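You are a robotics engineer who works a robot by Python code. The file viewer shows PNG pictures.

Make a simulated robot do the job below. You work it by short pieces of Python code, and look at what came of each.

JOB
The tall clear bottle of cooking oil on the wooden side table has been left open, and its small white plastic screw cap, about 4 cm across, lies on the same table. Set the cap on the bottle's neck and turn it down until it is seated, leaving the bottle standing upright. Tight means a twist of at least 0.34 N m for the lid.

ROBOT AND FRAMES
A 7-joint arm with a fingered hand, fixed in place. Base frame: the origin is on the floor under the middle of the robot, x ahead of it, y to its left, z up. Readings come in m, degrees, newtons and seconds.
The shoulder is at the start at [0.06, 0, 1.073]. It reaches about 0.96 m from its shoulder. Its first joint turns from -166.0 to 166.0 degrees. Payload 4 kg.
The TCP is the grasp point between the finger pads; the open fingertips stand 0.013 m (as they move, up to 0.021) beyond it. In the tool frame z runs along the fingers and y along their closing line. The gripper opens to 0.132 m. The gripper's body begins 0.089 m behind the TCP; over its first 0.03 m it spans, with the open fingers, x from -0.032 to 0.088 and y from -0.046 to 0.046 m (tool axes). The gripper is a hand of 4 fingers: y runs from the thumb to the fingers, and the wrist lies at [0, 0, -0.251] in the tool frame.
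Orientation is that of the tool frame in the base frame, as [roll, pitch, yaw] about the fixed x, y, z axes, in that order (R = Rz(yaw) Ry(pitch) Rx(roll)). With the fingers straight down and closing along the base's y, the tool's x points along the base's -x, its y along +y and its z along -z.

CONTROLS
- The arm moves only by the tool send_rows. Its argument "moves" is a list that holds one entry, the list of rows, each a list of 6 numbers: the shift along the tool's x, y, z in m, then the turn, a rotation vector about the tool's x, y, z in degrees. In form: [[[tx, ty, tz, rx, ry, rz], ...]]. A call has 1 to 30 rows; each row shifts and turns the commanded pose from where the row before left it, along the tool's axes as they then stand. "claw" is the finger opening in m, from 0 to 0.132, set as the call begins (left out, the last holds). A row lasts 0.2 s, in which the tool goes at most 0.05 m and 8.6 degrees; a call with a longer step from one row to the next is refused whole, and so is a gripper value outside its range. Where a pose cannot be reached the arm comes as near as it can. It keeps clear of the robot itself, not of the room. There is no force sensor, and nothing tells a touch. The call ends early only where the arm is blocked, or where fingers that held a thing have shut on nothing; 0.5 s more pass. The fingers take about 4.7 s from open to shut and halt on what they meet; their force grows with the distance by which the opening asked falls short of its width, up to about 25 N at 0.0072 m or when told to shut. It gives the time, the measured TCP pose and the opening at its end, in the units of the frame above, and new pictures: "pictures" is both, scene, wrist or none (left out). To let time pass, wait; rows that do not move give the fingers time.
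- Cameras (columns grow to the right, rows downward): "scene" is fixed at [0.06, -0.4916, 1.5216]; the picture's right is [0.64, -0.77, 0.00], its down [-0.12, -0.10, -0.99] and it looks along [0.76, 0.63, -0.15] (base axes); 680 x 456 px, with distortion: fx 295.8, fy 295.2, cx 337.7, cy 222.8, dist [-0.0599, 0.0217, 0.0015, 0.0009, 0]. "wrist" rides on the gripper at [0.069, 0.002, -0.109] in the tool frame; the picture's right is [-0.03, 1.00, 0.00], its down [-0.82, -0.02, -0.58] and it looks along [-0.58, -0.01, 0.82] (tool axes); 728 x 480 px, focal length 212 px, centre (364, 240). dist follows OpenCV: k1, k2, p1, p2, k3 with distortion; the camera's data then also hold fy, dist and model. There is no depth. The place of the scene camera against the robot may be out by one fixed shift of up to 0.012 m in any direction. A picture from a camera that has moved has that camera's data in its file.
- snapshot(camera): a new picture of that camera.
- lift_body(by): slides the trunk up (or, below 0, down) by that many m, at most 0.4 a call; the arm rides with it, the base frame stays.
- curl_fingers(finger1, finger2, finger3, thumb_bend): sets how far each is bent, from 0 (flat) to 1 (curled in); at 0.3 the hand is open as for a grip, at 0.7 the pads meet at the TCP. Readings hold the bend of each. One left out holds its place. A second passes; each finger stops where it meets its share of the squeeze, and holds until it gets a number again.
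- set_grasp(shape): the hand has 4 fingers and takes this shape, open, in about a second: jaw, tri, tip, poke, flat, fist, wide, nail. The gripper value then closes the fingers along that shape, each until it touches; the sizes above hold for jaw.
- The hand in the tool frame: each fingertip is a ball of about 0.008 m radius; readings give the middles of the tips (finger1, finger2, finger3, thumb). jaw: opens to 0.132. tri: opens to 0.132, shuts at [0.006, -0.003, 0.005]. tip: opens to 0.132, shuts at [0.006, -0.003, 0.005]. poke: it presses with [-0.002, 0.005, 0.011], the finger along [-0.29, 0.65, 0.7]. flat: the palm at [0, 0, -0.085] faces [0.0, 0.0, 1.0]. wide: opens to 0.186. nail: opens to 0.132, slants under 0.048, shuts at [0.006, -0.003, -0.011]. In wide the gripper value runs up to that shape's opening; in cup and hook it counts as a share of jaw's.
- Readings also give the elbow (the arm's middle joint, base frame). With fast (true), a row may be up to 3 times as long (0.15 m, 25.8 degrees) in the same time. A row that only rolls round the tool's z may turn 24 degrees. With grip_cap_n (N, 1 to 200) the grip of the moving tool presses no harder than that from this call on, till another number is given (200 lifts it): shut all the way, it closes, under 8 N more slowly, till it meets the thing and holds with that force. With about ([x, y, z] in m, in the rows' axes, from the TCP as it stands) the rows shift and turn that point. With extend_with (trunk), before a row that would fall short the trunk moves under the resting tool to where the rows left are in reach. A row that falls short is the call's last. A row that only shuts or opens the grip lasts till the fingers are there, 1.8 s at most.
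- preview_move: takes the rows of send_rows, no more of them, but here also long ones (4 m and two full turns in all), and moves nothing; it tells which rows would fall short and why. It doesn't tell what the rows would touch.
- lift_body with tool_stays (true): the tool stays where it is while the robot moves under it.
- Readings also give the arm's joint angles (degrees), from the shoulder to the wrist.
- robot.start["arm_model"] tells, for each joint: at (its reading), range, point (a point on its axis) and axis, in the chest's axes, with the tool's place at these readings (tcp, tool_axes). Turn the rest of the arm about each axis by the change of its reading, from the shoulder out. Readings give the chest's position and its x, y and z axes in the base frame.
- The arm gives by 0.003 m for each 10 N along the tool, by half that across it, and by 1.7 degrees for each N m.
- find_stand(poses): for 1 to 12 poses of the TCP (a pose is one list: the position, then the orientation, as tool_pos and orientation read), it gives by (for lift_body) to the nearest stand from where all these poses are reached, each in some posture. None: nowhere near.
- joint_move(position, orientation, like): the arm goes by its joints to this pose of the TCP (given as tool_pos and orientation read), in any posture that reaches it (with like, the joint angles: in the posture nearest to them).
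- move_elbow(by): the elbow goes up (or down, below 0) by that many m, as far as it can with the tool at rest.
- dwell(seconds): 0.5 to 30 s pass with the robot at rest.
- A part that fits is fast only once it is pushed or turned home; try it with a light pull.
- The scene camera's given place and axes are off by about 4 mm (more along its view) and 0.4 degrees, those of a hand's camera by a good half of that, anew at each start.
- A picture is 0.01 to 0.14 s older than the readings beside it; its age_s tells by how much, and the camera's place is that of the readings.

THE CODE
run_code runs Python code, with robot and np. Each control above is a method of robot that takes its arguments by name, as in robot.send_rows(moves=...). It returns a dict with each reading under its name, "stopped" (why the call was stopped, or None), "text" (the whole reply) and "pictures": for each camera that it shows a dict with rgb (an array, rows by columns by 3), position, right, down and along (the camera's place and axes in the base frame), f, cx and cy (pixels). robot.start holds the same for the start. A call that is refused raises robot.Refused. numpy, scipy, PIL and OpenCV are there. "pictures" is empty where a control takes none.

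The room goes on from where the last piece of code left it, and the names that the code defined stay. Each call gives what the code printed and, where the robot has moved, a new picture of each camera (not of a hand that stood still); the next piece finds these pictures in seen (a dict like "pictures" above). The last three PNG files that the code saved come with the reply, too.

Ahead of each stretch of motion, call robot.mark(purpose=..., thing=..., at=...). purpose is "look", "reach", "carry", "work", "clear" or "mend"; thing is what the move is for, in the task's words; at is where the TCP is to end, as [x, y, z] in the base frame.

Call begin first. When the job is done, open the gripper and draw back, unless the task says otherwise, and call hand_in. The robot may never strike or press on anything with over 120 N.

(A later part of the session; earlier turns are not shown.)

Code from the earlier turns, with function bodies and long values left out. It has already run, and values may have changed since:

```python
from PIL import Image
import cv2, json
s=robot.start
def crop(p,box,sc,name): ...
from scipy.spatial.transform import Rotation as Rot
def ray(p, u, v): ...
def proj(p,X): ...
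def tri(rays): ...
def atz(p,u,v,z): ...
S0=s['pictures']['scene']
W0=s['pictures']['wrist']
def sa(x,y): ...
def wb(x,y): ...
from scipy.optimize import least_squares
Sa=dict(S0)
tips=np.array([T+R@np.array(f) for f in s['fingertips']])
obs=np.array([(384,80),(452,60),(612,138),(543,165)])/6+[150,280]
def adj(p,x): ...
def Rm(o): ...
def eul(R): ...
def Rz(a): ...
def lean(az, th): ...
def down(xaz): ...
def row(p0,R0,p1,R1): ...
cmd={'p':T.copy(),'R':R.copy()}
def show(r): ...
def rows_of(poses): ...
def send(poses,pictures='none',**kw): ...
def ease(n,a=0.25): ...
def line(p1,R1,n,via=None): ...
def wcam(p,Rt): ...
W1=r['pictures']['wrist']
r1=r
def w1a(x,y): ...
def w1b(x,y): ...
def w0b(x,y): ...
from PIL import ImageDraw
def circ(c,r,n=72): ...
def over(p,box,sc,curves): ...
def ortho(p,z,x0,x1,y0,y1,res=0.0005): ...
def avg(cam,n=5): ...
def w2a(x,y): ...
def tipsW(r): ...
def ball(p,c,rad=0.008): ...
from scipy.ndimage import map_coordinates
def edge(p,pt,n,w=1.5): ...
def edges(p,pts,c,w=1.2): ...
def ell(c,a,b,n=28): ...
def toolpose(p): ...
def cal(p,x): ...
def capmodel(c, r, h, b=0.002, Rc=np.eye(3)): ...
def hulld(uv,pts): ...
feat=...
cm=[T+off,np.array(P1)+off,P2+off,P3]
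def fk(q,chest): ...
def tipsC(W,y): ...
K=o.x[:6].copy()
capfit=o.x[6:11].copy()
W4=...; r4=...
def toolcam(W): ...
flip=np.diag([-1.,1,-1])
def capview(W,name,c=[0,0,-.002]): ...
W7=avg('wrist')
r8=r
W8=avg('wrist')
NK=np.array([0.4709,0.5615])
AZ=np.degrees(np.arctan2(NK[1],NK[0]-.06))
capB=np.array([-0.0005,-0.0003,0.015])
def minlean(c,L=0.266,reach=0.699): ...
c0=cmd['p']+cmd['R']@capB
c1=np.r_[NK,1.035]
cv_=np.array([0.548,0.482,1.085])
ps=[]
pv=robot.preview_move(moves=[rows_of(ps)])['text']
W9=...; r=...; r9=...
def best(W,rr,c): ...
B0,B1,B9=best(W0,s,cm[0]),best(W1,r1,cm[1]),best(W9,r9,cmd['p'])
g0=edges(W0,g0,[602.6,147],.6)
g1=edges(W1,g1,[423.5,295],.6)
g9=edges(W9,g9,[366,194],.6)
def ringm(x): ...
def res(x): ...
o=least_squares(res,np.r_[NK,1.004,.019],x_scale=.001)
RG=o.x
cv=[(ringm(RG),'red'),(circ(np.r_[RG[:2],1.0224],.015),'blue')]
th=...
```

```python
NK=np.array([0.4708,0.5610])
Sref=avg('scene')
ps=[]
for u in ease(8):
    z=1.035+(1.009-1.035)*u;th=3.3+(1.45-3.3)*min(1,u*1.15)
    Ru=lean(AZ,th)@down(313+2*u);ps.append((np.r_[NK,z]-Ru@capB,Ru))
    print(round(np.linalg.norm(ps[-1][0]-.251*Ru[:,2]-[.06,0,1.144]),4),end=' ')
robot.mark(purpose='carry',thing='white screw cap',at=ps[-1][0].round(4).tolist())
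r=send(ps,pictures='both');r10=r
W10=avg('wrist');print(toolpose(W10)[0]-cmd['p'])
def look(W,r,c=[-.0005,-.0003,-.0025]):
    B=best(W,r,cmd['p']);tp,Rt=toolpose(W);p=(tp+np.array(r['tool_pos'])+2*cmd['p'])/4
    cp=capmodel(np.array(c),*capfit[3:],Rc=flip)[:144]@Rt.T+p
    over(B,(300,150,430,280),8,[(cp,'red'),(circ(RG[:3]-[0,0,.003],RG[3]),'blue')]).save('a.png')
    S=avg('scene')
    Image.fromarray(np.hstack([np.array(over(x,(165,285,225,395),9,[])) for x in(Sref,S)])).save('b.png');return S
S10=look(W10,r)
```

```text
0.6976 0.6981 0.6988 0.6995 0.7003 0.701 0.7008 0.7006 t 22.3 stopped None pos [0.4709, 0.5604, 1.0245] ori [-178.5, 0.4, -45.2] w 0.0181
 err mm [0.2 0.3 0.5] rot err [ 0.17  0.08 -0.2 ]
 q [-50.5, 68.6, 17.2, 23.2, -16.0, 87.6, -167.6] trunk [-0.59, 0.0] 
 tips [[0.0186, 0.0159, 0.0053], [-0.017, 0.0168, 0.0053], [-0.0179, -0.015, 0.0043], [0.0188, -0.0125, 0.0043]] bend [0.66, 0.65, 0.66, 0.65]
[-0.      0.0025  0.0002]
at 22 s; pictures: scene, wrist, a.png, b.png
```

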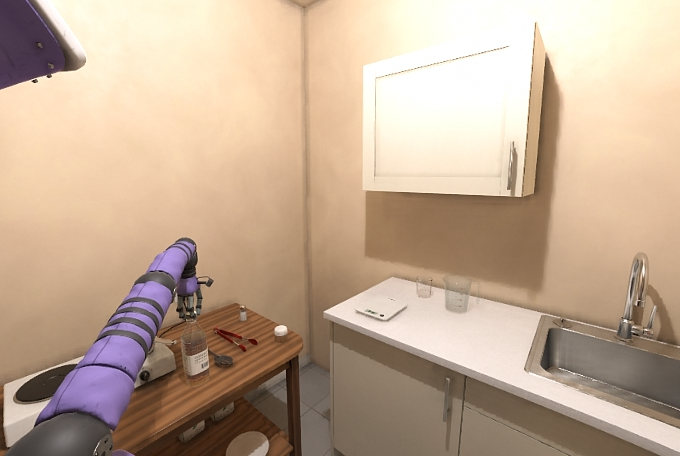

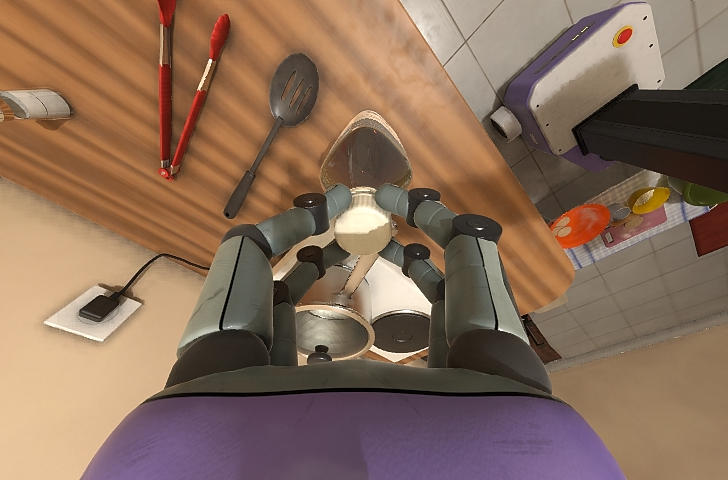

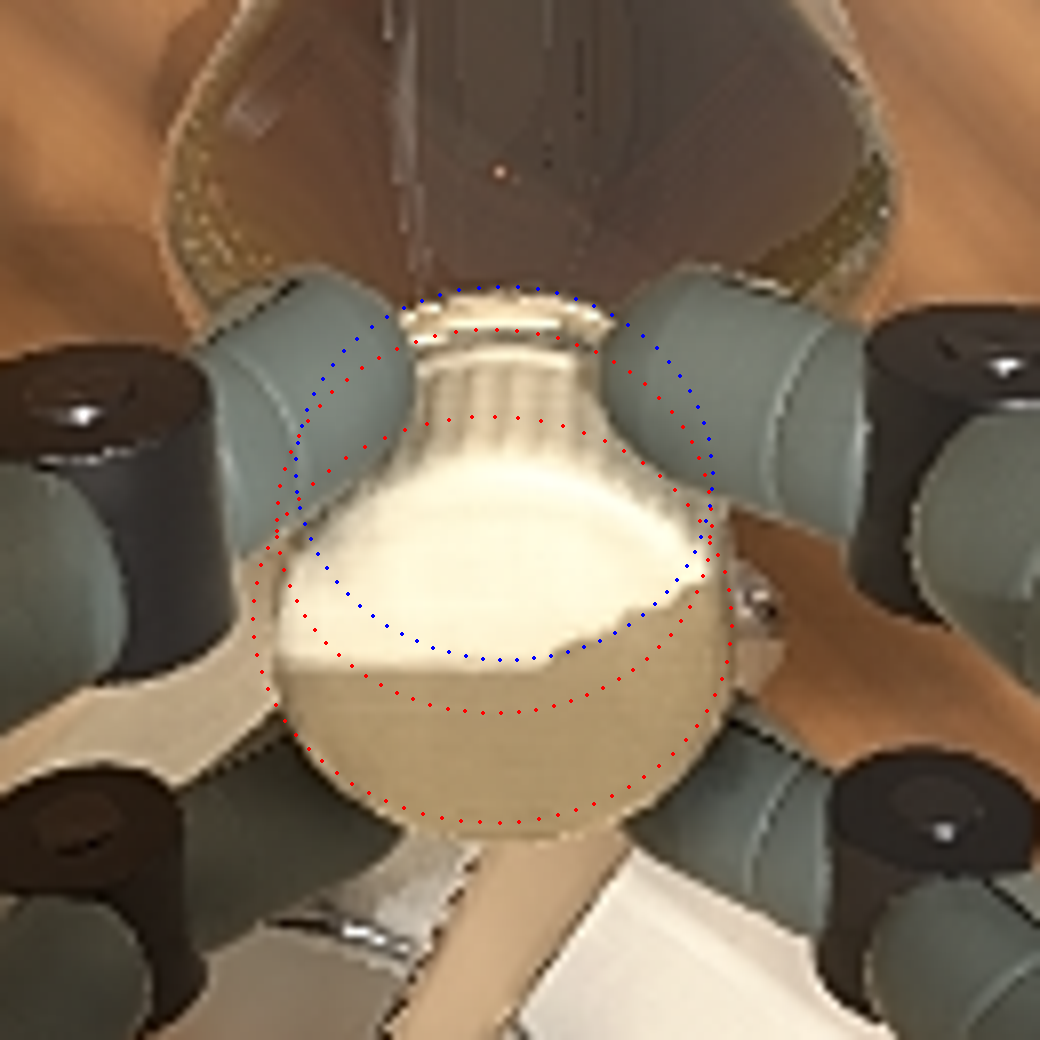

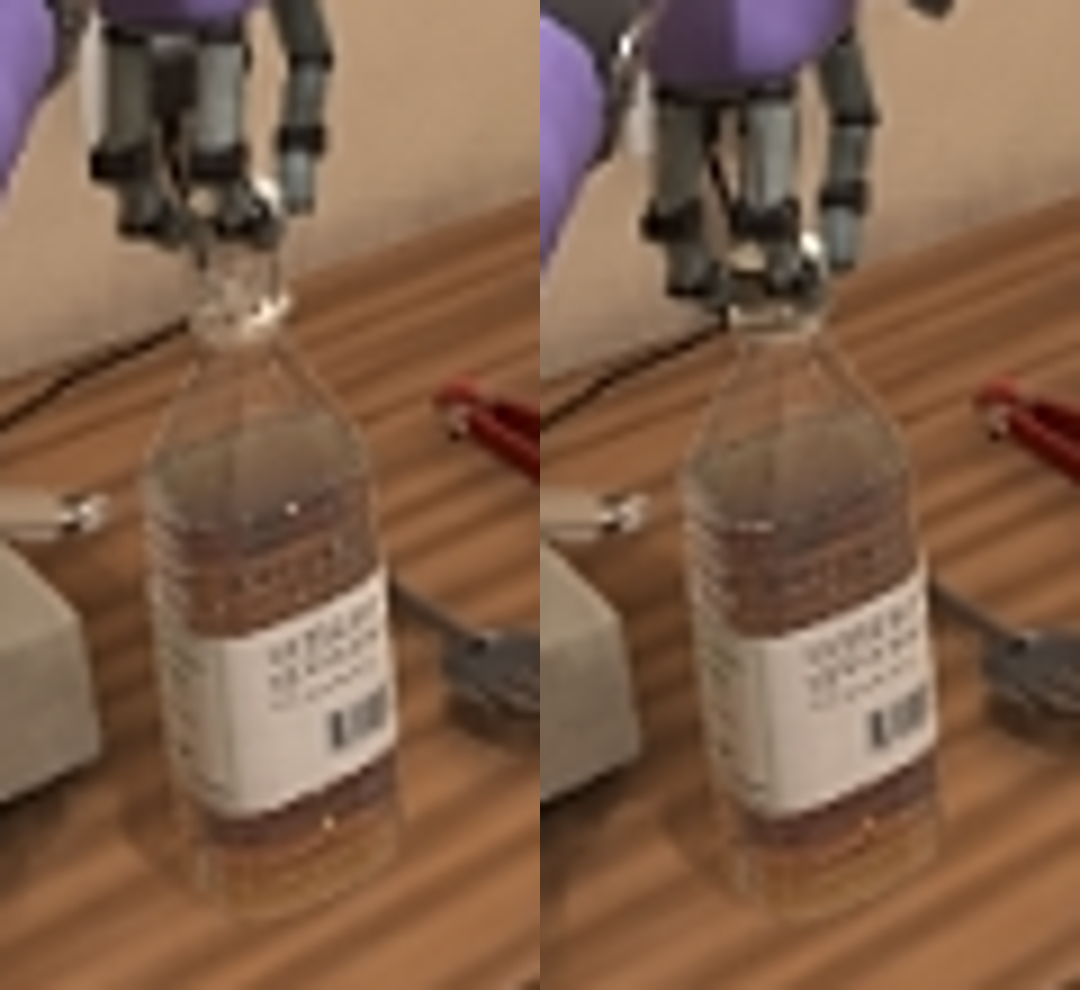

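```python
GP=np.array([0,0,0.006])
st={'yaw':315.,'th':1.45}
def turn(dyaw,c1,n,th1=None,a=0.25,lead=3):
    c0=cmd['p']+cmd['R']@GP;c1=np.array(c1);th1=st['th'] if th1 is None else th1;ps=[]
    for u in ease(n,a):
        v=min(1,u*lead);Ru=lean(AZ,st['th']+(th1-st['th'])*u)@down(st['yaw']-dyaw*u)
        c=c0+(c1-c0)*[v,v,u];ps.append((c-Ru@GP,Ru))
    st['yaw']-=dyaw;st['th']=th1
    return ps
print(cmd['p']+cmd['R']@GP)
NK=np.array([0.4699,0.5606])
ps=turn(180,np.r_[NK,1.015],26,a=0.15)
print(np.linalg.norm(np.array(rows_of(ps))[:,3:],axis=1).max())
pv=robot.preview_move(moves=[rows_of(ps)])['text'];print(pv)
if pv.startswith('every'):
    robot.mark(purpose='work',thing='white screw cap',at=ps[-1][0].round(4).tolist())
    r=send(ps,pictures='both');r11=r
    W11=avg('wrist');print(toolpose(W11)[0]-cmd['p'])
    S11=look(W11,r)
```

```text
[0.4708 0.5603 1.018 ]
8.143851508120724
every row is in reach
fingertips at the last pose, as now bent (base frame): [[0.468, 0.585, 1.018], [0.494, 0.559, 1.018], [0.472, 0.537, 1.018], [0.447, 0.565, 1.018]]
t 28.0 stopped None pos [0.4692, 0.5605, 1.0226] ori [178.7, -0.1, 135.3] w 0.0179
 err mm [-0.6  0.   1.6] rot err [-0.18  0.01  0.3 ]
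 q [-54.1, 67.9, -1.3, 24.1, 1.1, 86.7, 8.4] trunk [-0.59, 0.0] 
 tips [[0.0179, 0.0147, 0.0032], [-0.018, 0.0155, 0.0045], [-0.0186, -0.016, 0.0041], [0.0204, -0.0149, 0.0038]] bend [0.67, 0.66, 0.65, 0.65]
[-0.0002  0.0021  0.001 ]
at 28 s; pictures: scene, wrist, a.png, b.png
```

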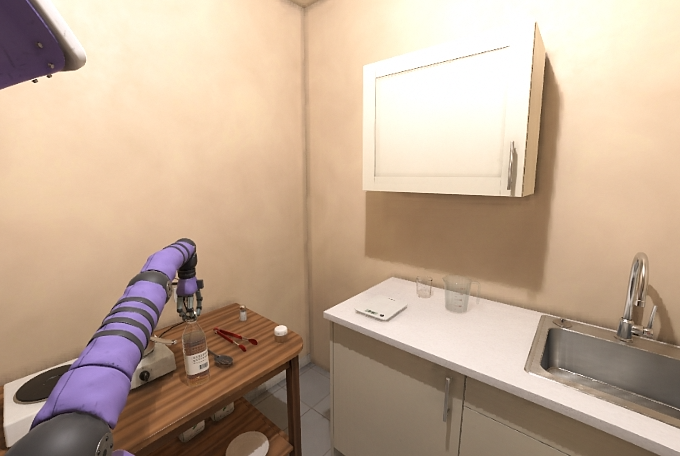

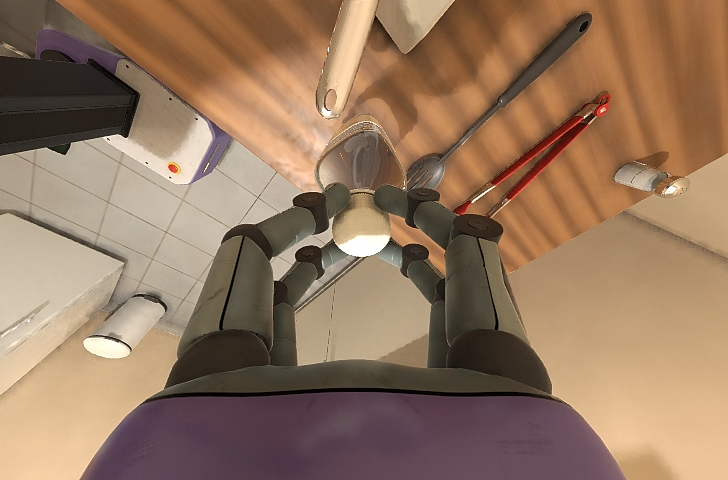

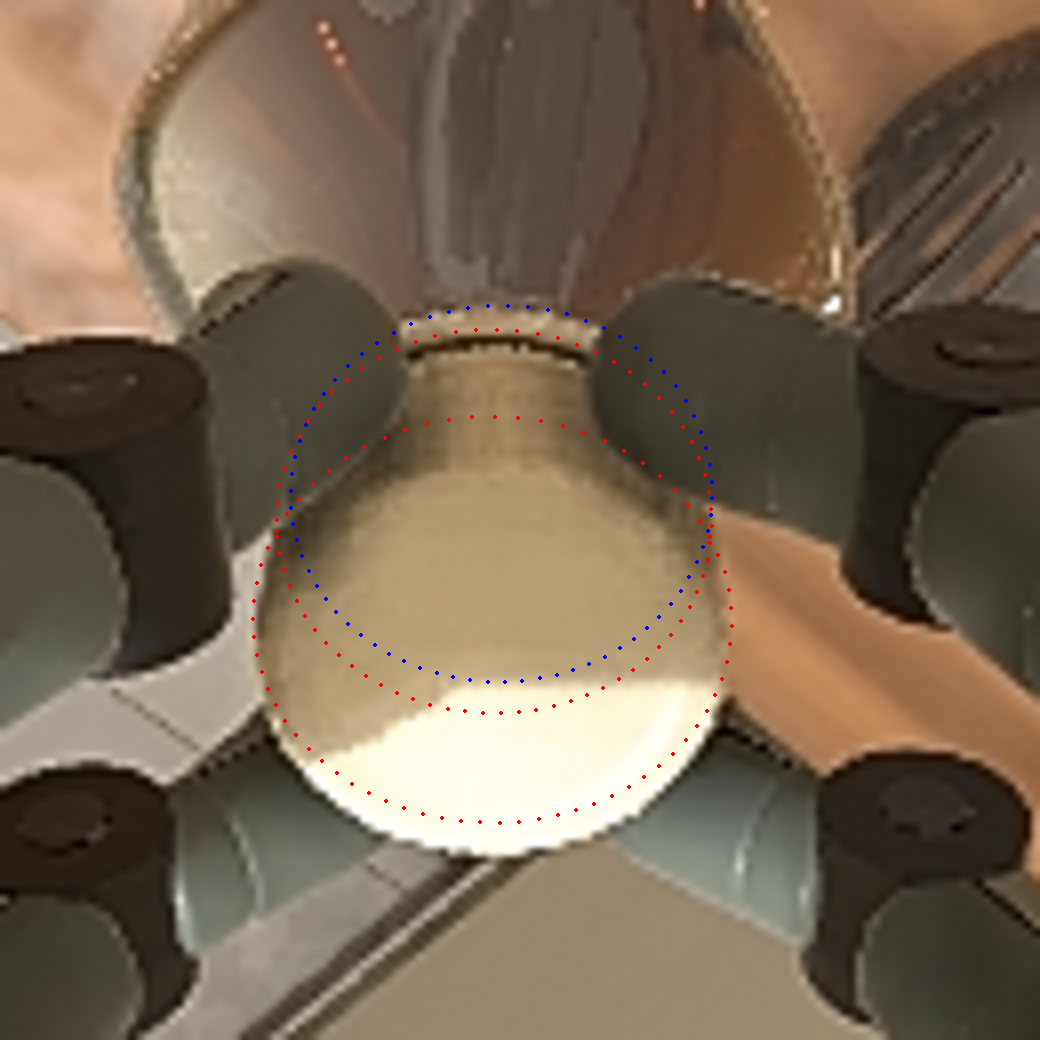

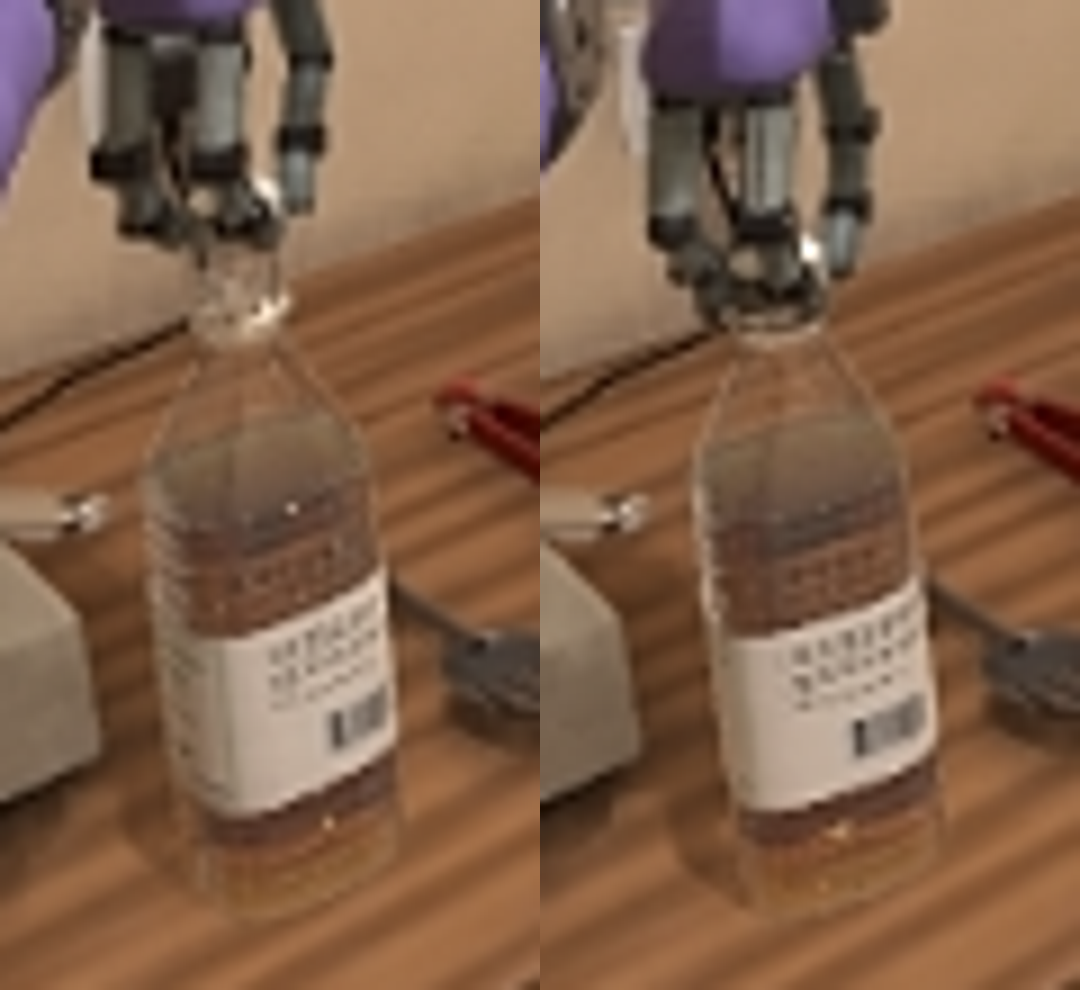

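```python
def rsq(a,rc,n=20):
    L=[]
    for k in range(4):
        t=np.linspace(0,np.pi/2,n)+k*np.pi/2;c=(a-rc)*np.sqrt(2)*np.array([np.cos(np.pi/4+k*np.pi/2),np.sin(np.pi/4+k*np.pi/2)])
        L.append(c+rc*np.stack([np.cos(t),np.sin(t)],1))
    Q=np.vstack(L+[L[0][:1]]);sl=np.r_[0,np.cumsum(np.linalg.norm(np.diff(Q,axis=0),axis=1))];ss=np.linspace(0,sl[-1],200,endpoint=False)
    return np.stack([np.interp(ss,sl,Q[:,0]),np.interp(ss,sl,Q[:,1])],1)
def sect(z,x=(0,0,0),a=.038,rc=.02):
    Q=rsq(a,rc)@Rz(x[0])[:2,:2].T+RG[:2]+np.array(x[1:3]);return np.c_[Q,np.full(len(Q),z)]
# refit scene camera on known points
kp=np.array([[*RG[:2],1.0025],[.6007,.5218,.767],*tips]);ko=np.vstack([np.array([(251,237),(502,510)])/6+[150,280],obs])
o=least_squares(lambda x:np.r_[((proj(adj(S0,x),kp)-ko)/.4).ravel(),x[:3]/.008,x[3:]/.007],np.zeros(6),x_scale=.01);KS=o.x
cv=[(sect(z),c) for z,c in((.752,'red'),(.79,'blue'),(.862,'blue'),(.925,'lime'))]
Image.fromarray(np.hstack([np.array(over(B0,(470,70,640,240),4,cv)),np.array(over(B1,(340,160,510,330),4,cv)),np.array(over(adj(Sref,KS),(170,310,225,395),8,cv))])).save('a.png')
Image.fromarray(np.hstack([np.array(over(cal(W,K),(305,100,425,220),6,cv[:1]+cv[3:])) for W in(W10,W11)])).save('b.png')
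```

```text
at 28 s; pictures: a.png, b.png
```

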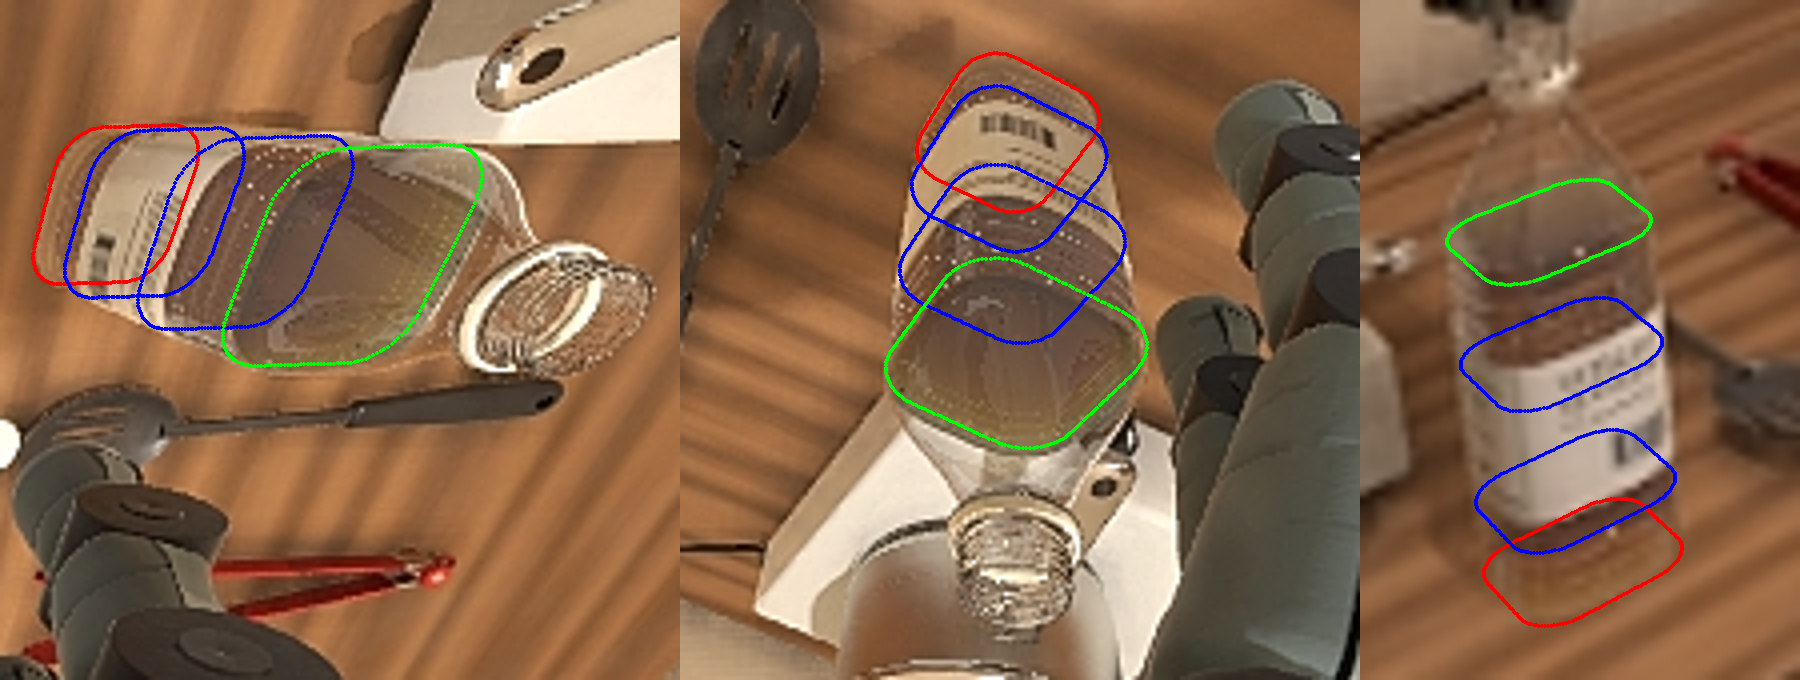

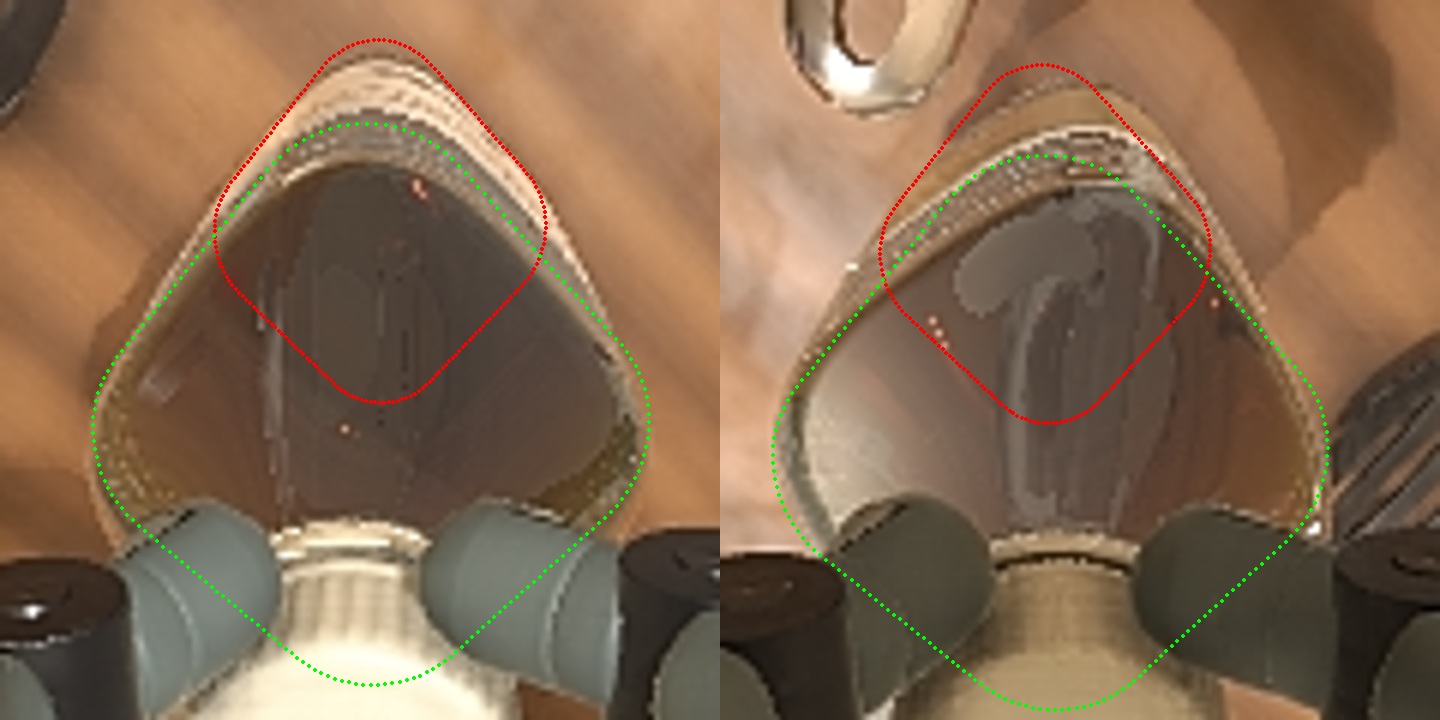

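```python
from scipy.optimize import minimize
def bpts(z,x,a=.037,rc=.023):
    # x: yaw, base dx, dy (mm), top dx, dy (mm)
    f=(z-.75)/.265;d=(np.array(x[1:3])*(1-f)+np.array(x[3:5])*f)/1000
    return sect(z,(x[0],*d),a,rc)
def samp(p,X,sg=0):
    g=p['rgb'].astype(np.float32)
    if sg:g=cv2.GaussianBlur(g,(0,0),sg)
    uv=proj(p,X)-.5
    return np.stack([map_coordinates(g[...,k],[uv[:,1],uv[:,0]],order=1) for k in range(3)],1)
Q=rsq(.037,.023);ang=np.degrees(np.arctan2(Q[:,1],Q[:,0]))%360
def yaw_scene(S,lo=225,hi=305):
    m=(ang>lo)&(ang<hi);zs=np.arange(.775,.875,.002)
    f=lambda x:np.vstack([bpts(z,x)[m] for z in zs])
    ref=samp(adj(S10,KS),f(np.zeros(5)));A=adj(S,KS);out=[]
    for y0 in range(-40,30,8):
        o=least_squares(lambda x:np.r_[(samp(A,f([*x[:3],0,0]))*x[3]-ref).ravel()/100,x[1:3]/3],[y0,0,0,1],diff_step=None,x_scale=[1,1,1,.01],jac='3-point');out.append((o.cost,o.x))
    return min(out,key=lambda t:t[0])
def samp(p,X,sg=0):
    uv=proj(p,X)-.5
    return np.stack([map_coordinates(p['rgb'][...,k],[uv[:,1],uv[:,0]],order=1,output=float) for k in range(3)],1)
print(yaw_scene(Sref),yaw_scene(S11))
def wv(W,x):return np.array(over(cal(W,K),(305,100,425,220),6,[(bpts(z,x,a)[::2],c) for z,a,c in((.79,.037,'red'),(.862,.037,'blue'),(.935,.035,'lime'))]))
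x=yaw_scene(S11)[1]
Image.fromarray(np.hstack([wv(W10,np.zeros(5)),wv(W11,[*x[:3],0,0])])).save('b.png')
Image.fromarray(np.hstack([np.array(over(W,(330,178,395,262),9,[])) for W in(W9,W10,W11)])).save('a.png')
```

```text
(np.float64(5.019786485791086), array([ 0.0126,  0.0395, -0.4061,  0.9789])) (np.float64(22.428554570210586), array([-12.0603,   1.5759,   0.7594,   0.9888]))
at 28 s; pictures: b.png, a.png
```

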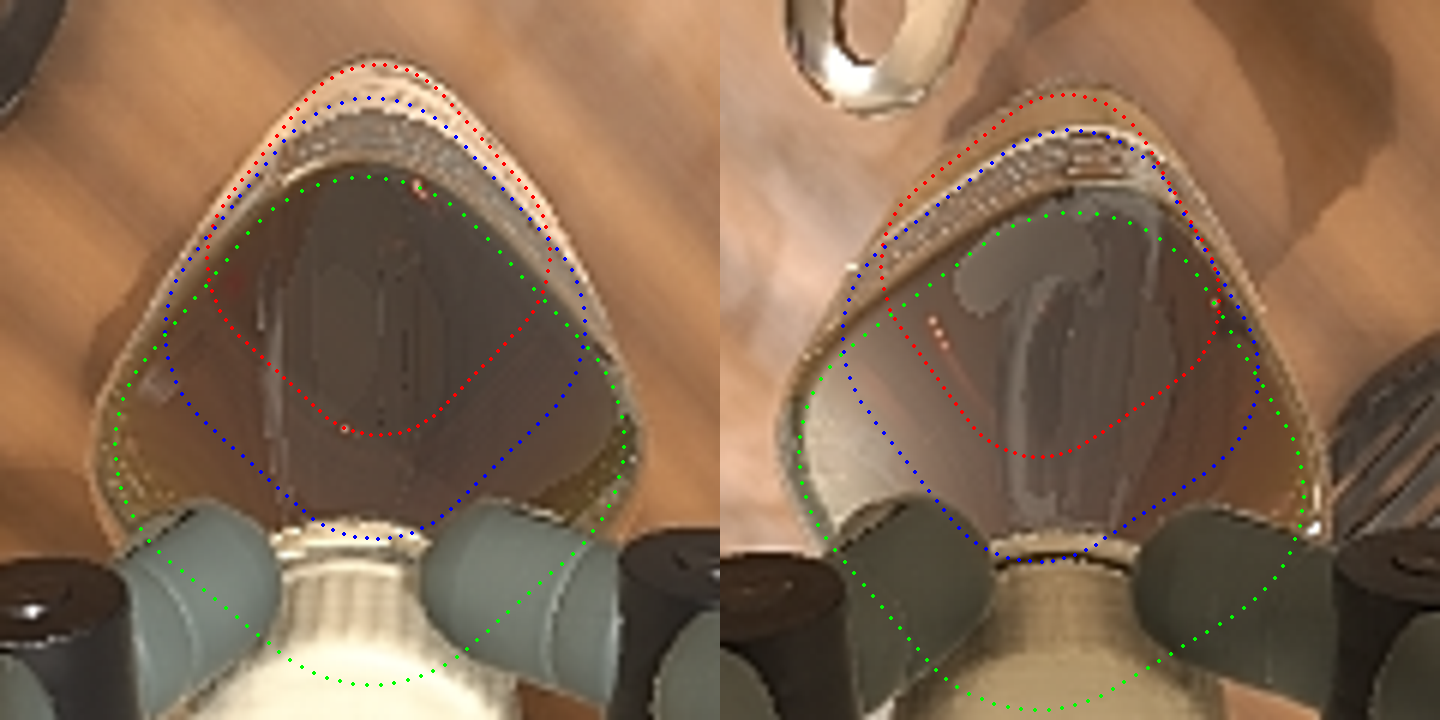

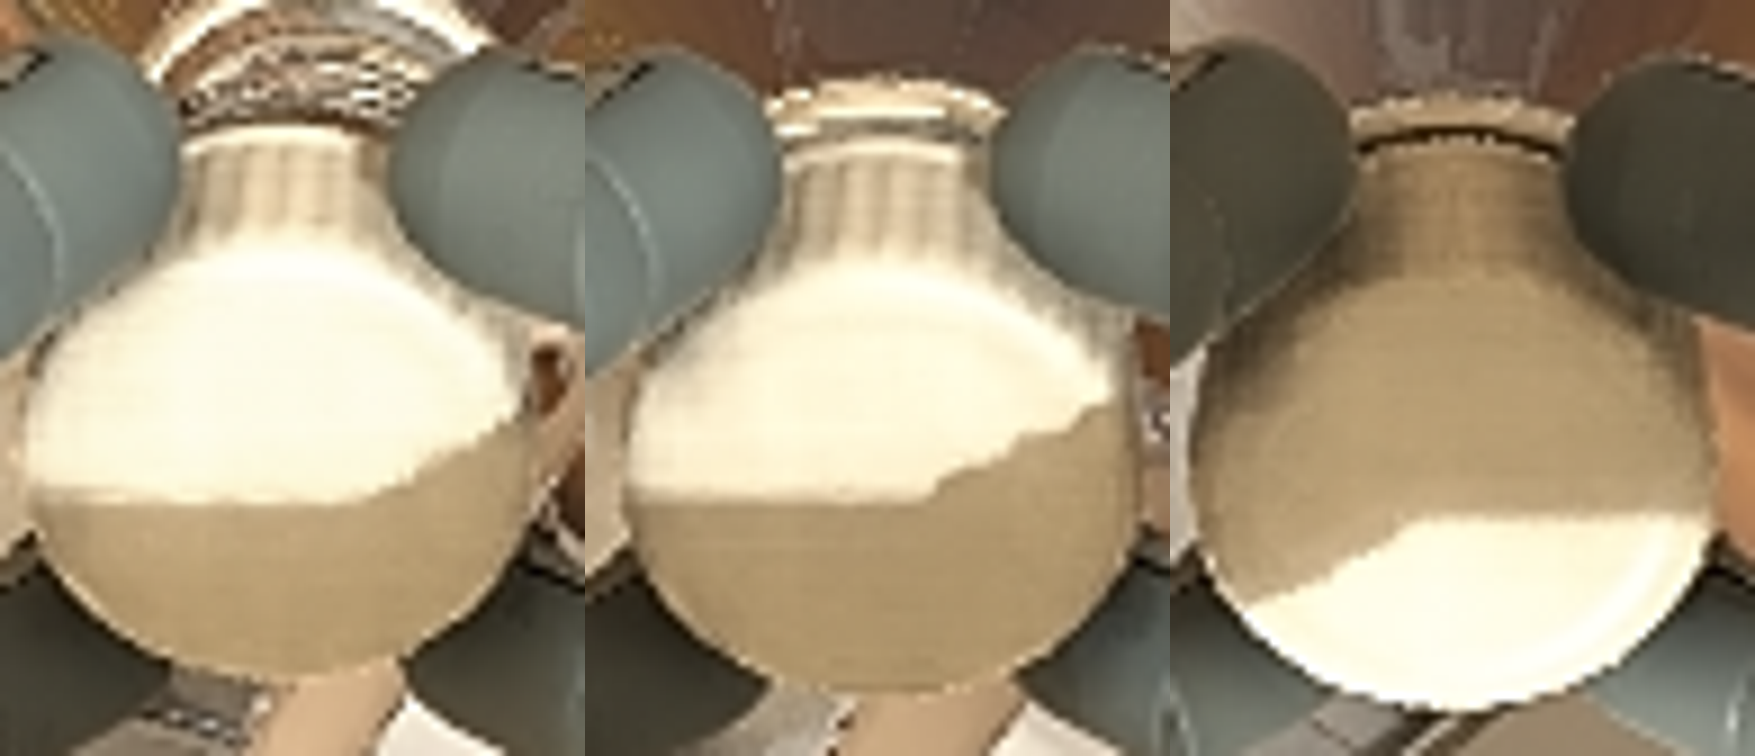

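```python
def cmdpose(yaw,th,c,pt):
    Ru=lean(AZ,th)@down(yaw);return np.array(c)-Ru@pt,Ru
H=[('r4',r4,W4,np.array([.5645,.4795,.7652]),down(301)),('r8',r8,W8,np.array([.5645,.4795,.8372]),down(301)),
('r9',r9,W9,*cmdpose(313,3.3,[.4709,.5615,1.035],capB)),('r10',r10,W10,*cmdpose(315,1.45,[.4708,.561,1.009],capB)),('r11',r11,W11,cmd['p'],cmd['R'])]
def give(n,rr,W,p,Rc):
    pf,Rf=fk(rr['joint angles'],[0,0,rr['chest position'][2]]);tp,Rt=toolpose(W)
    rv=lambda A:Rot.from_matrix(A@Rc.T).as_rotvec(degrees=True).round(2)
    print(n,'fk',((pf-p)*1e3).round(1),rv(Rf),'| read',((rr['tool_pos']-p)*1e3).round(1),rv(Rm(rr['orientation'])),'| cam',((tp-p)*1e3).round(1),rv(Rt),rr['chest position'][2])
for h in H:give(*h)
print(r11['text'])
```

```text
r4 fk [-0.4 -0.3  1.1] [-0.08  0.03  0.18] | read [0.1 0.  0.3] [-0.02  0.22  0.2 ] | cam [-1.1  1.3  0.1] [-0.09  0.17  0.29] 1.0725
r8 fk [-0.2 -0.8  0.6] [-0.15  0.15  0.12] | read [-0.8  0.3  0.4] [-0.02  0.22  0.2 ] | cam [-0.6  1.8  0.8] [-0.11  0.22  0.15] 1.143
r9 fk [-1.2 -0.5  0.8] [-0.3   0.02  0.01] | read [ 0.2 -0.3  0.4] [-0.25  0.1  -0.02] | cam [ 0.1  1.8 -0.4] [-0.31  0.01 -0.08] 1.1431
r10 fk [-0.5  0.6  0.6] [ 0.12  0.01 -0.2 ] | read [0.2 0.3 0.5] [ 0.17  0.08 -0.2 ] | cam [-0.   2.5  0.2] [ 0.1   0.01 -0.31] 1.143
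r11 fk [-0.2 -0.7  1.4] [-0.18 -0.01  0.17] | read [-0.6  0.   1.6] [-0.18  0.01  0.3 ] | cam [-0.2  2.1  1. ] [-0.13 -0.04  0.21] 1.1431
clock: 28.0
tool_pos: [0.4692, 0.5605, 1.0226]
orientation: [178.7, -0.1, 135.3]
grip_width: 0.0179
shape: jaw
bend: [0.67, 0.66, 0.65, 0.65]
fingertips: [[0.0179, 0.0147, 0.0032], [-0.018, 0.0155, 0.0045], [-0.0186, -0.016, 0.0041], [0.0204, -0.0149, 0.0038]]
joint angles: [-54.1, 67.9, -1.3, 24.1, 1.1, 86.7, 8.4]
elbow: [0.2687, 0.2895, 1.2464]
joints allow a turn about the tool's z of: [170.0, -180.0]
trunk travel left (down, up): [-0.59, 0.0]
chest position: [0.0004, 0.0004, 1.1431]
chest axes: [[1.0, 0.0, -0.0002], [0.0, 1.0, -0.0002], [0.0002, 0.0002, 1.0]]
at 28 s; pictures: none, as the robot has not moved
```

```python
hist=[(W11,S11,r11,dict(st))]
def step(ps,**kw):
    robot.mark(purpose='work',thing='white screw cap',at=ps[-1][0].round(4).tolist())
    r=send(ps,pictures='none',**kw);W=avg('wrist');S=avg('scene');hist.append((W,S,r,dict(st)))
    give('now',r,W,cmd['p'],cmd['R']);print('hand yaw',st['yaw'],'bottle',yaw_scene(S))
    Image.fromarray(np.hstack([np.array(over(h[0],(330,178,395,262),9,[])) for h in hist[-3:]])).save('a.png')
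    Image.fromarray(np.hstack([np.array(over(h[1],(165,285,225,395),8,[])) for h in hist[-3:]])).save('b.png')
    return r
NK=np.array([0.4707,0.5609])
ps=[(cmd['p'],cmd['R'])]*2+turn(0,np.r_[NK,1.0108],4,lead=1)
sv=dict(cmd);cmd['p'],cmd['R']=ps[-1];ps+=turn(6,np.r_[NK,1.0107],4);cmd.update(sv)
r=step(ps,claw=0.0,grip_cap_n=15)
```

```text
t 30.5 stopped None pos [0.4722, 0.5605, 1.0201] ori [178.5, -0.1, 129.0] w 0.0161
 err mm [ 1.6 -0.3  3.4] rot err [-0.15 -0.25 -0.  ]
 q [-54.2, 68.4, -1.9, 23.4, 1.6, 86.8, 14.3] trunk [-0.59, 0.0] 
 tips [[0.0185, 0.013, 0.0041], [-0.0181, 0.0138, 0.0041], [-0.0183, -0.0145, 0.0039], [0.019, -0.0122, 0.004]] bend [0.68, 0.67, 0.67, 0.66]
now fk [ 0.  -0.2  3.6] [-0.13 -0.12  0.15] | read [ 1.6 -0.3  3.4] [-0.15 -0.25 -0.  ] | cam [-0.1  1.4  4.3] [-0.13 -0.09  0.17] 1.143
hand yaw 129.0 bottle (np.float64(24.332535549138715), array([-14.5772,   1.6992,   0.1643,   1.0083]))
at 30 s; pictures: scene, wrist, a.png, b.png
```

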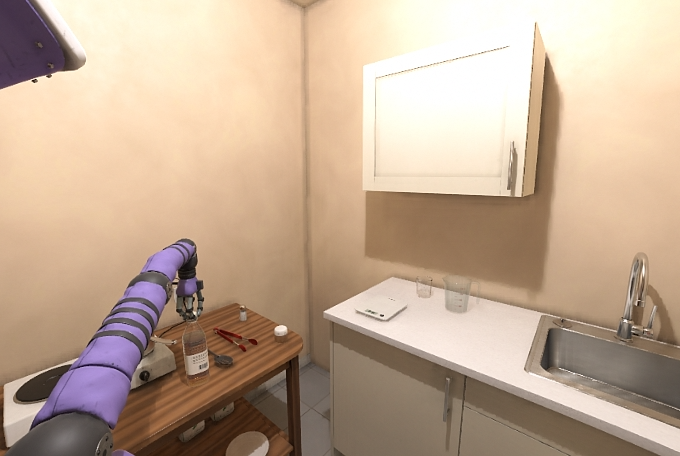

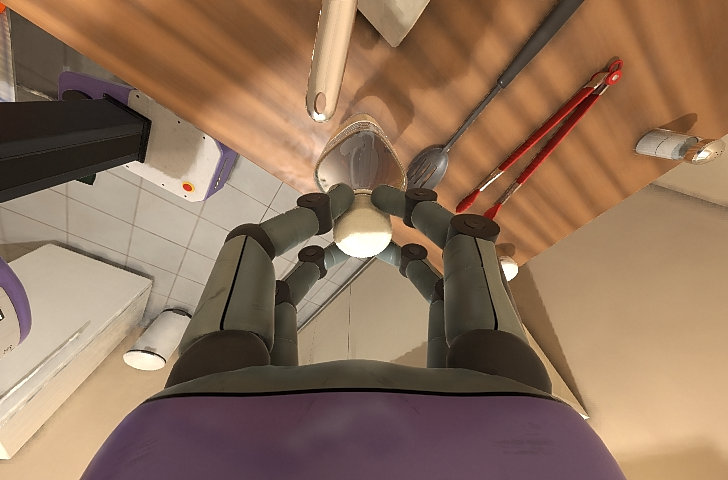

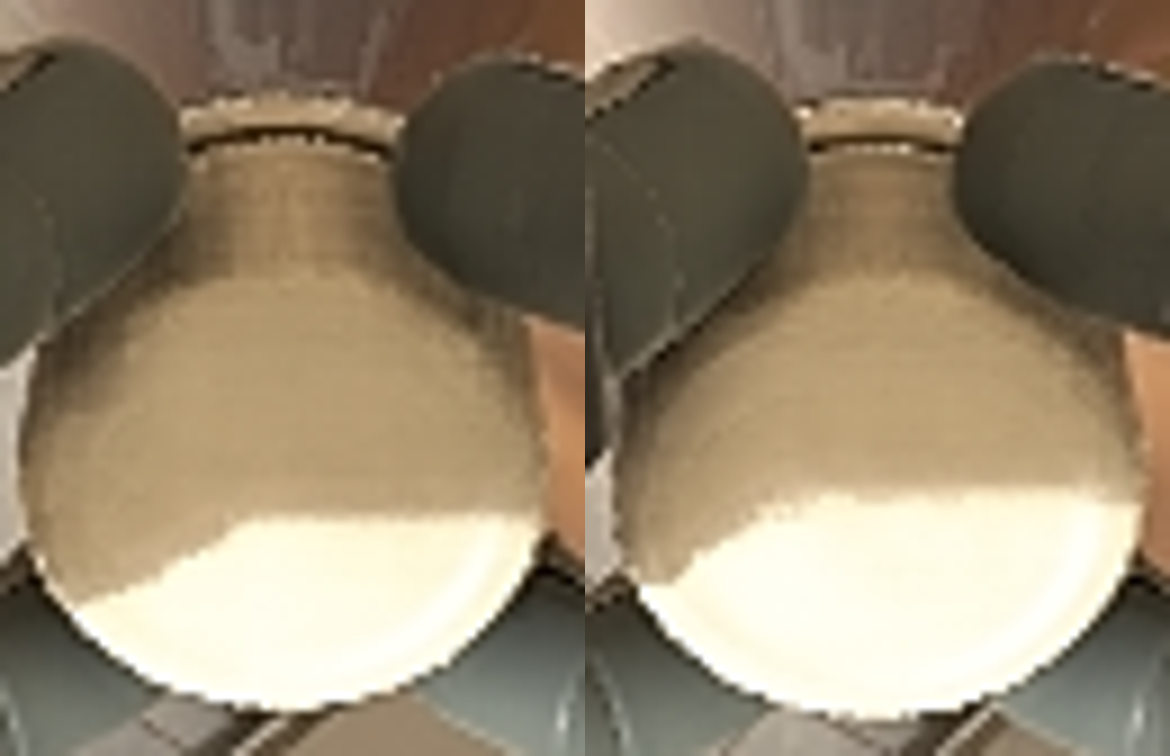

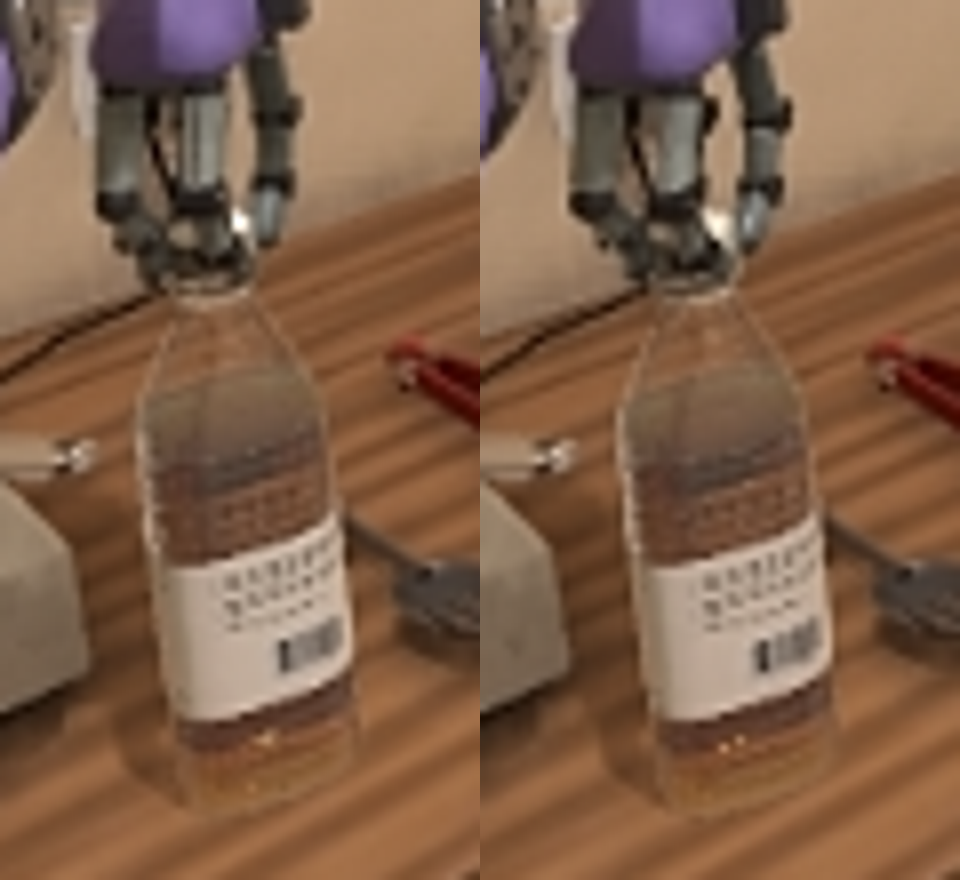

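```python
W12=hist[-1][0]
def capsil(W,vb,c=(361.5,227),a=29,b=27):
    t=np.radians(np.arange(-8,189,8.));pts=np.array(c)+np.stack([a*np.cos(t),b*np.sin(t)],1)
    e=edges(W,pts,c,2.2);e=edges(W,e,c,.8)
    e2=np.array([edge(W,[u,vb+.02*(u-362)**2],[0,1],.6) for u in np.arange(356,368.1,2)])
    return np.vstack([e,e2])
ims=[]
for n,W,vb,c,a,b,z in(('W7',W7,191.7,(361.3,226.5),29,26.5,0),('W8',W8,191.6,(362,226.5),29,26.5,0),('W9',W9,191.9,(361.5,226.5),29,26.5,1.0504),('W10',W10,193.5,(363.3,228),29,27,1.0244),('W11',W11,193.4,(361.5,229),29.3,28,1.0223),('W12',W12,194,(362.5,230),29.7,28,1.0204)):
    e=capsil(W,vb,c,a,b);q=toolcam(W)
    md=lambda x:capmodel(x[:3]/1e3,.0178,.0176,Rc=Rot.from_rotvec([x[3],x[4],0],degrees=True).as_matrix()@flip)
    o=least_squares(lambda x:np.r_[hulld(proj(q,md(x)),e)/.25,x[3:]/[1,10]],[0,0,-2.,0,0],loss='soft_l1')
    print(n,o.x.round(2),np.sqrt(np.diag(np.linalg.inv(o.jac.T@o.jac))).round(2),'top z',round(z-o.x[2]/1e3,4),o.fun.std().round(2))
    im=over(q,(328,180,396,264),8,[(md(o.x)[:144],'red')]);d=ImageDraw.Draw(im)
    for u,v in(e-[328,180])*8:d.ellipse([u-2,v-2,u+2,v+2],fill='blue')
    ims.append(np.array(im))
Image.fromarray(np.vstack([np.hstack(ims[:3]),np.hstack(ims[3:])])).save('a.png')
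Image.fromarray(np.hstack([np.array(over(x,(176,300,206,330),18,[])) for x in(Sa,S10,hist[-1][1])])).save('b.png')
```

```text
W7 [-0.45 -0.63 -2.46  0.77 -0.57] [0.34 0.14 0.22 0.9  1.81] top z 0.0025 0.77
W8 [-0.2  -0.34 -2.64  0.76 -1.31] [0.36 0.1  0.23 0.79 1.98] top z 0.0026 1.4
W9 [-0.58 -0.2  -2.86  2.4   0.21] [0.4  0.27 0.28 1.66 2.3 ] top z 1.0533 3.2
W10 [-1.33  0.74 -4.1   0.59  1.45] [0.27 0.18 0.29 1.04 1.64] top z 1.0285 3.23
W11 [ 0.24 -0.35 -6.19  0.37 -2.19] [0.43 0.14 0.23 0.87 2.01] top z 1.0285 1.71
W12 [ 0.29  0.11 -6.93 -0.4  -3.32] [0.47 0.13 0.24 0.82 2.2 ] top z 1.0273 2.08
at 30 s; pictures: a.png, b.png
```

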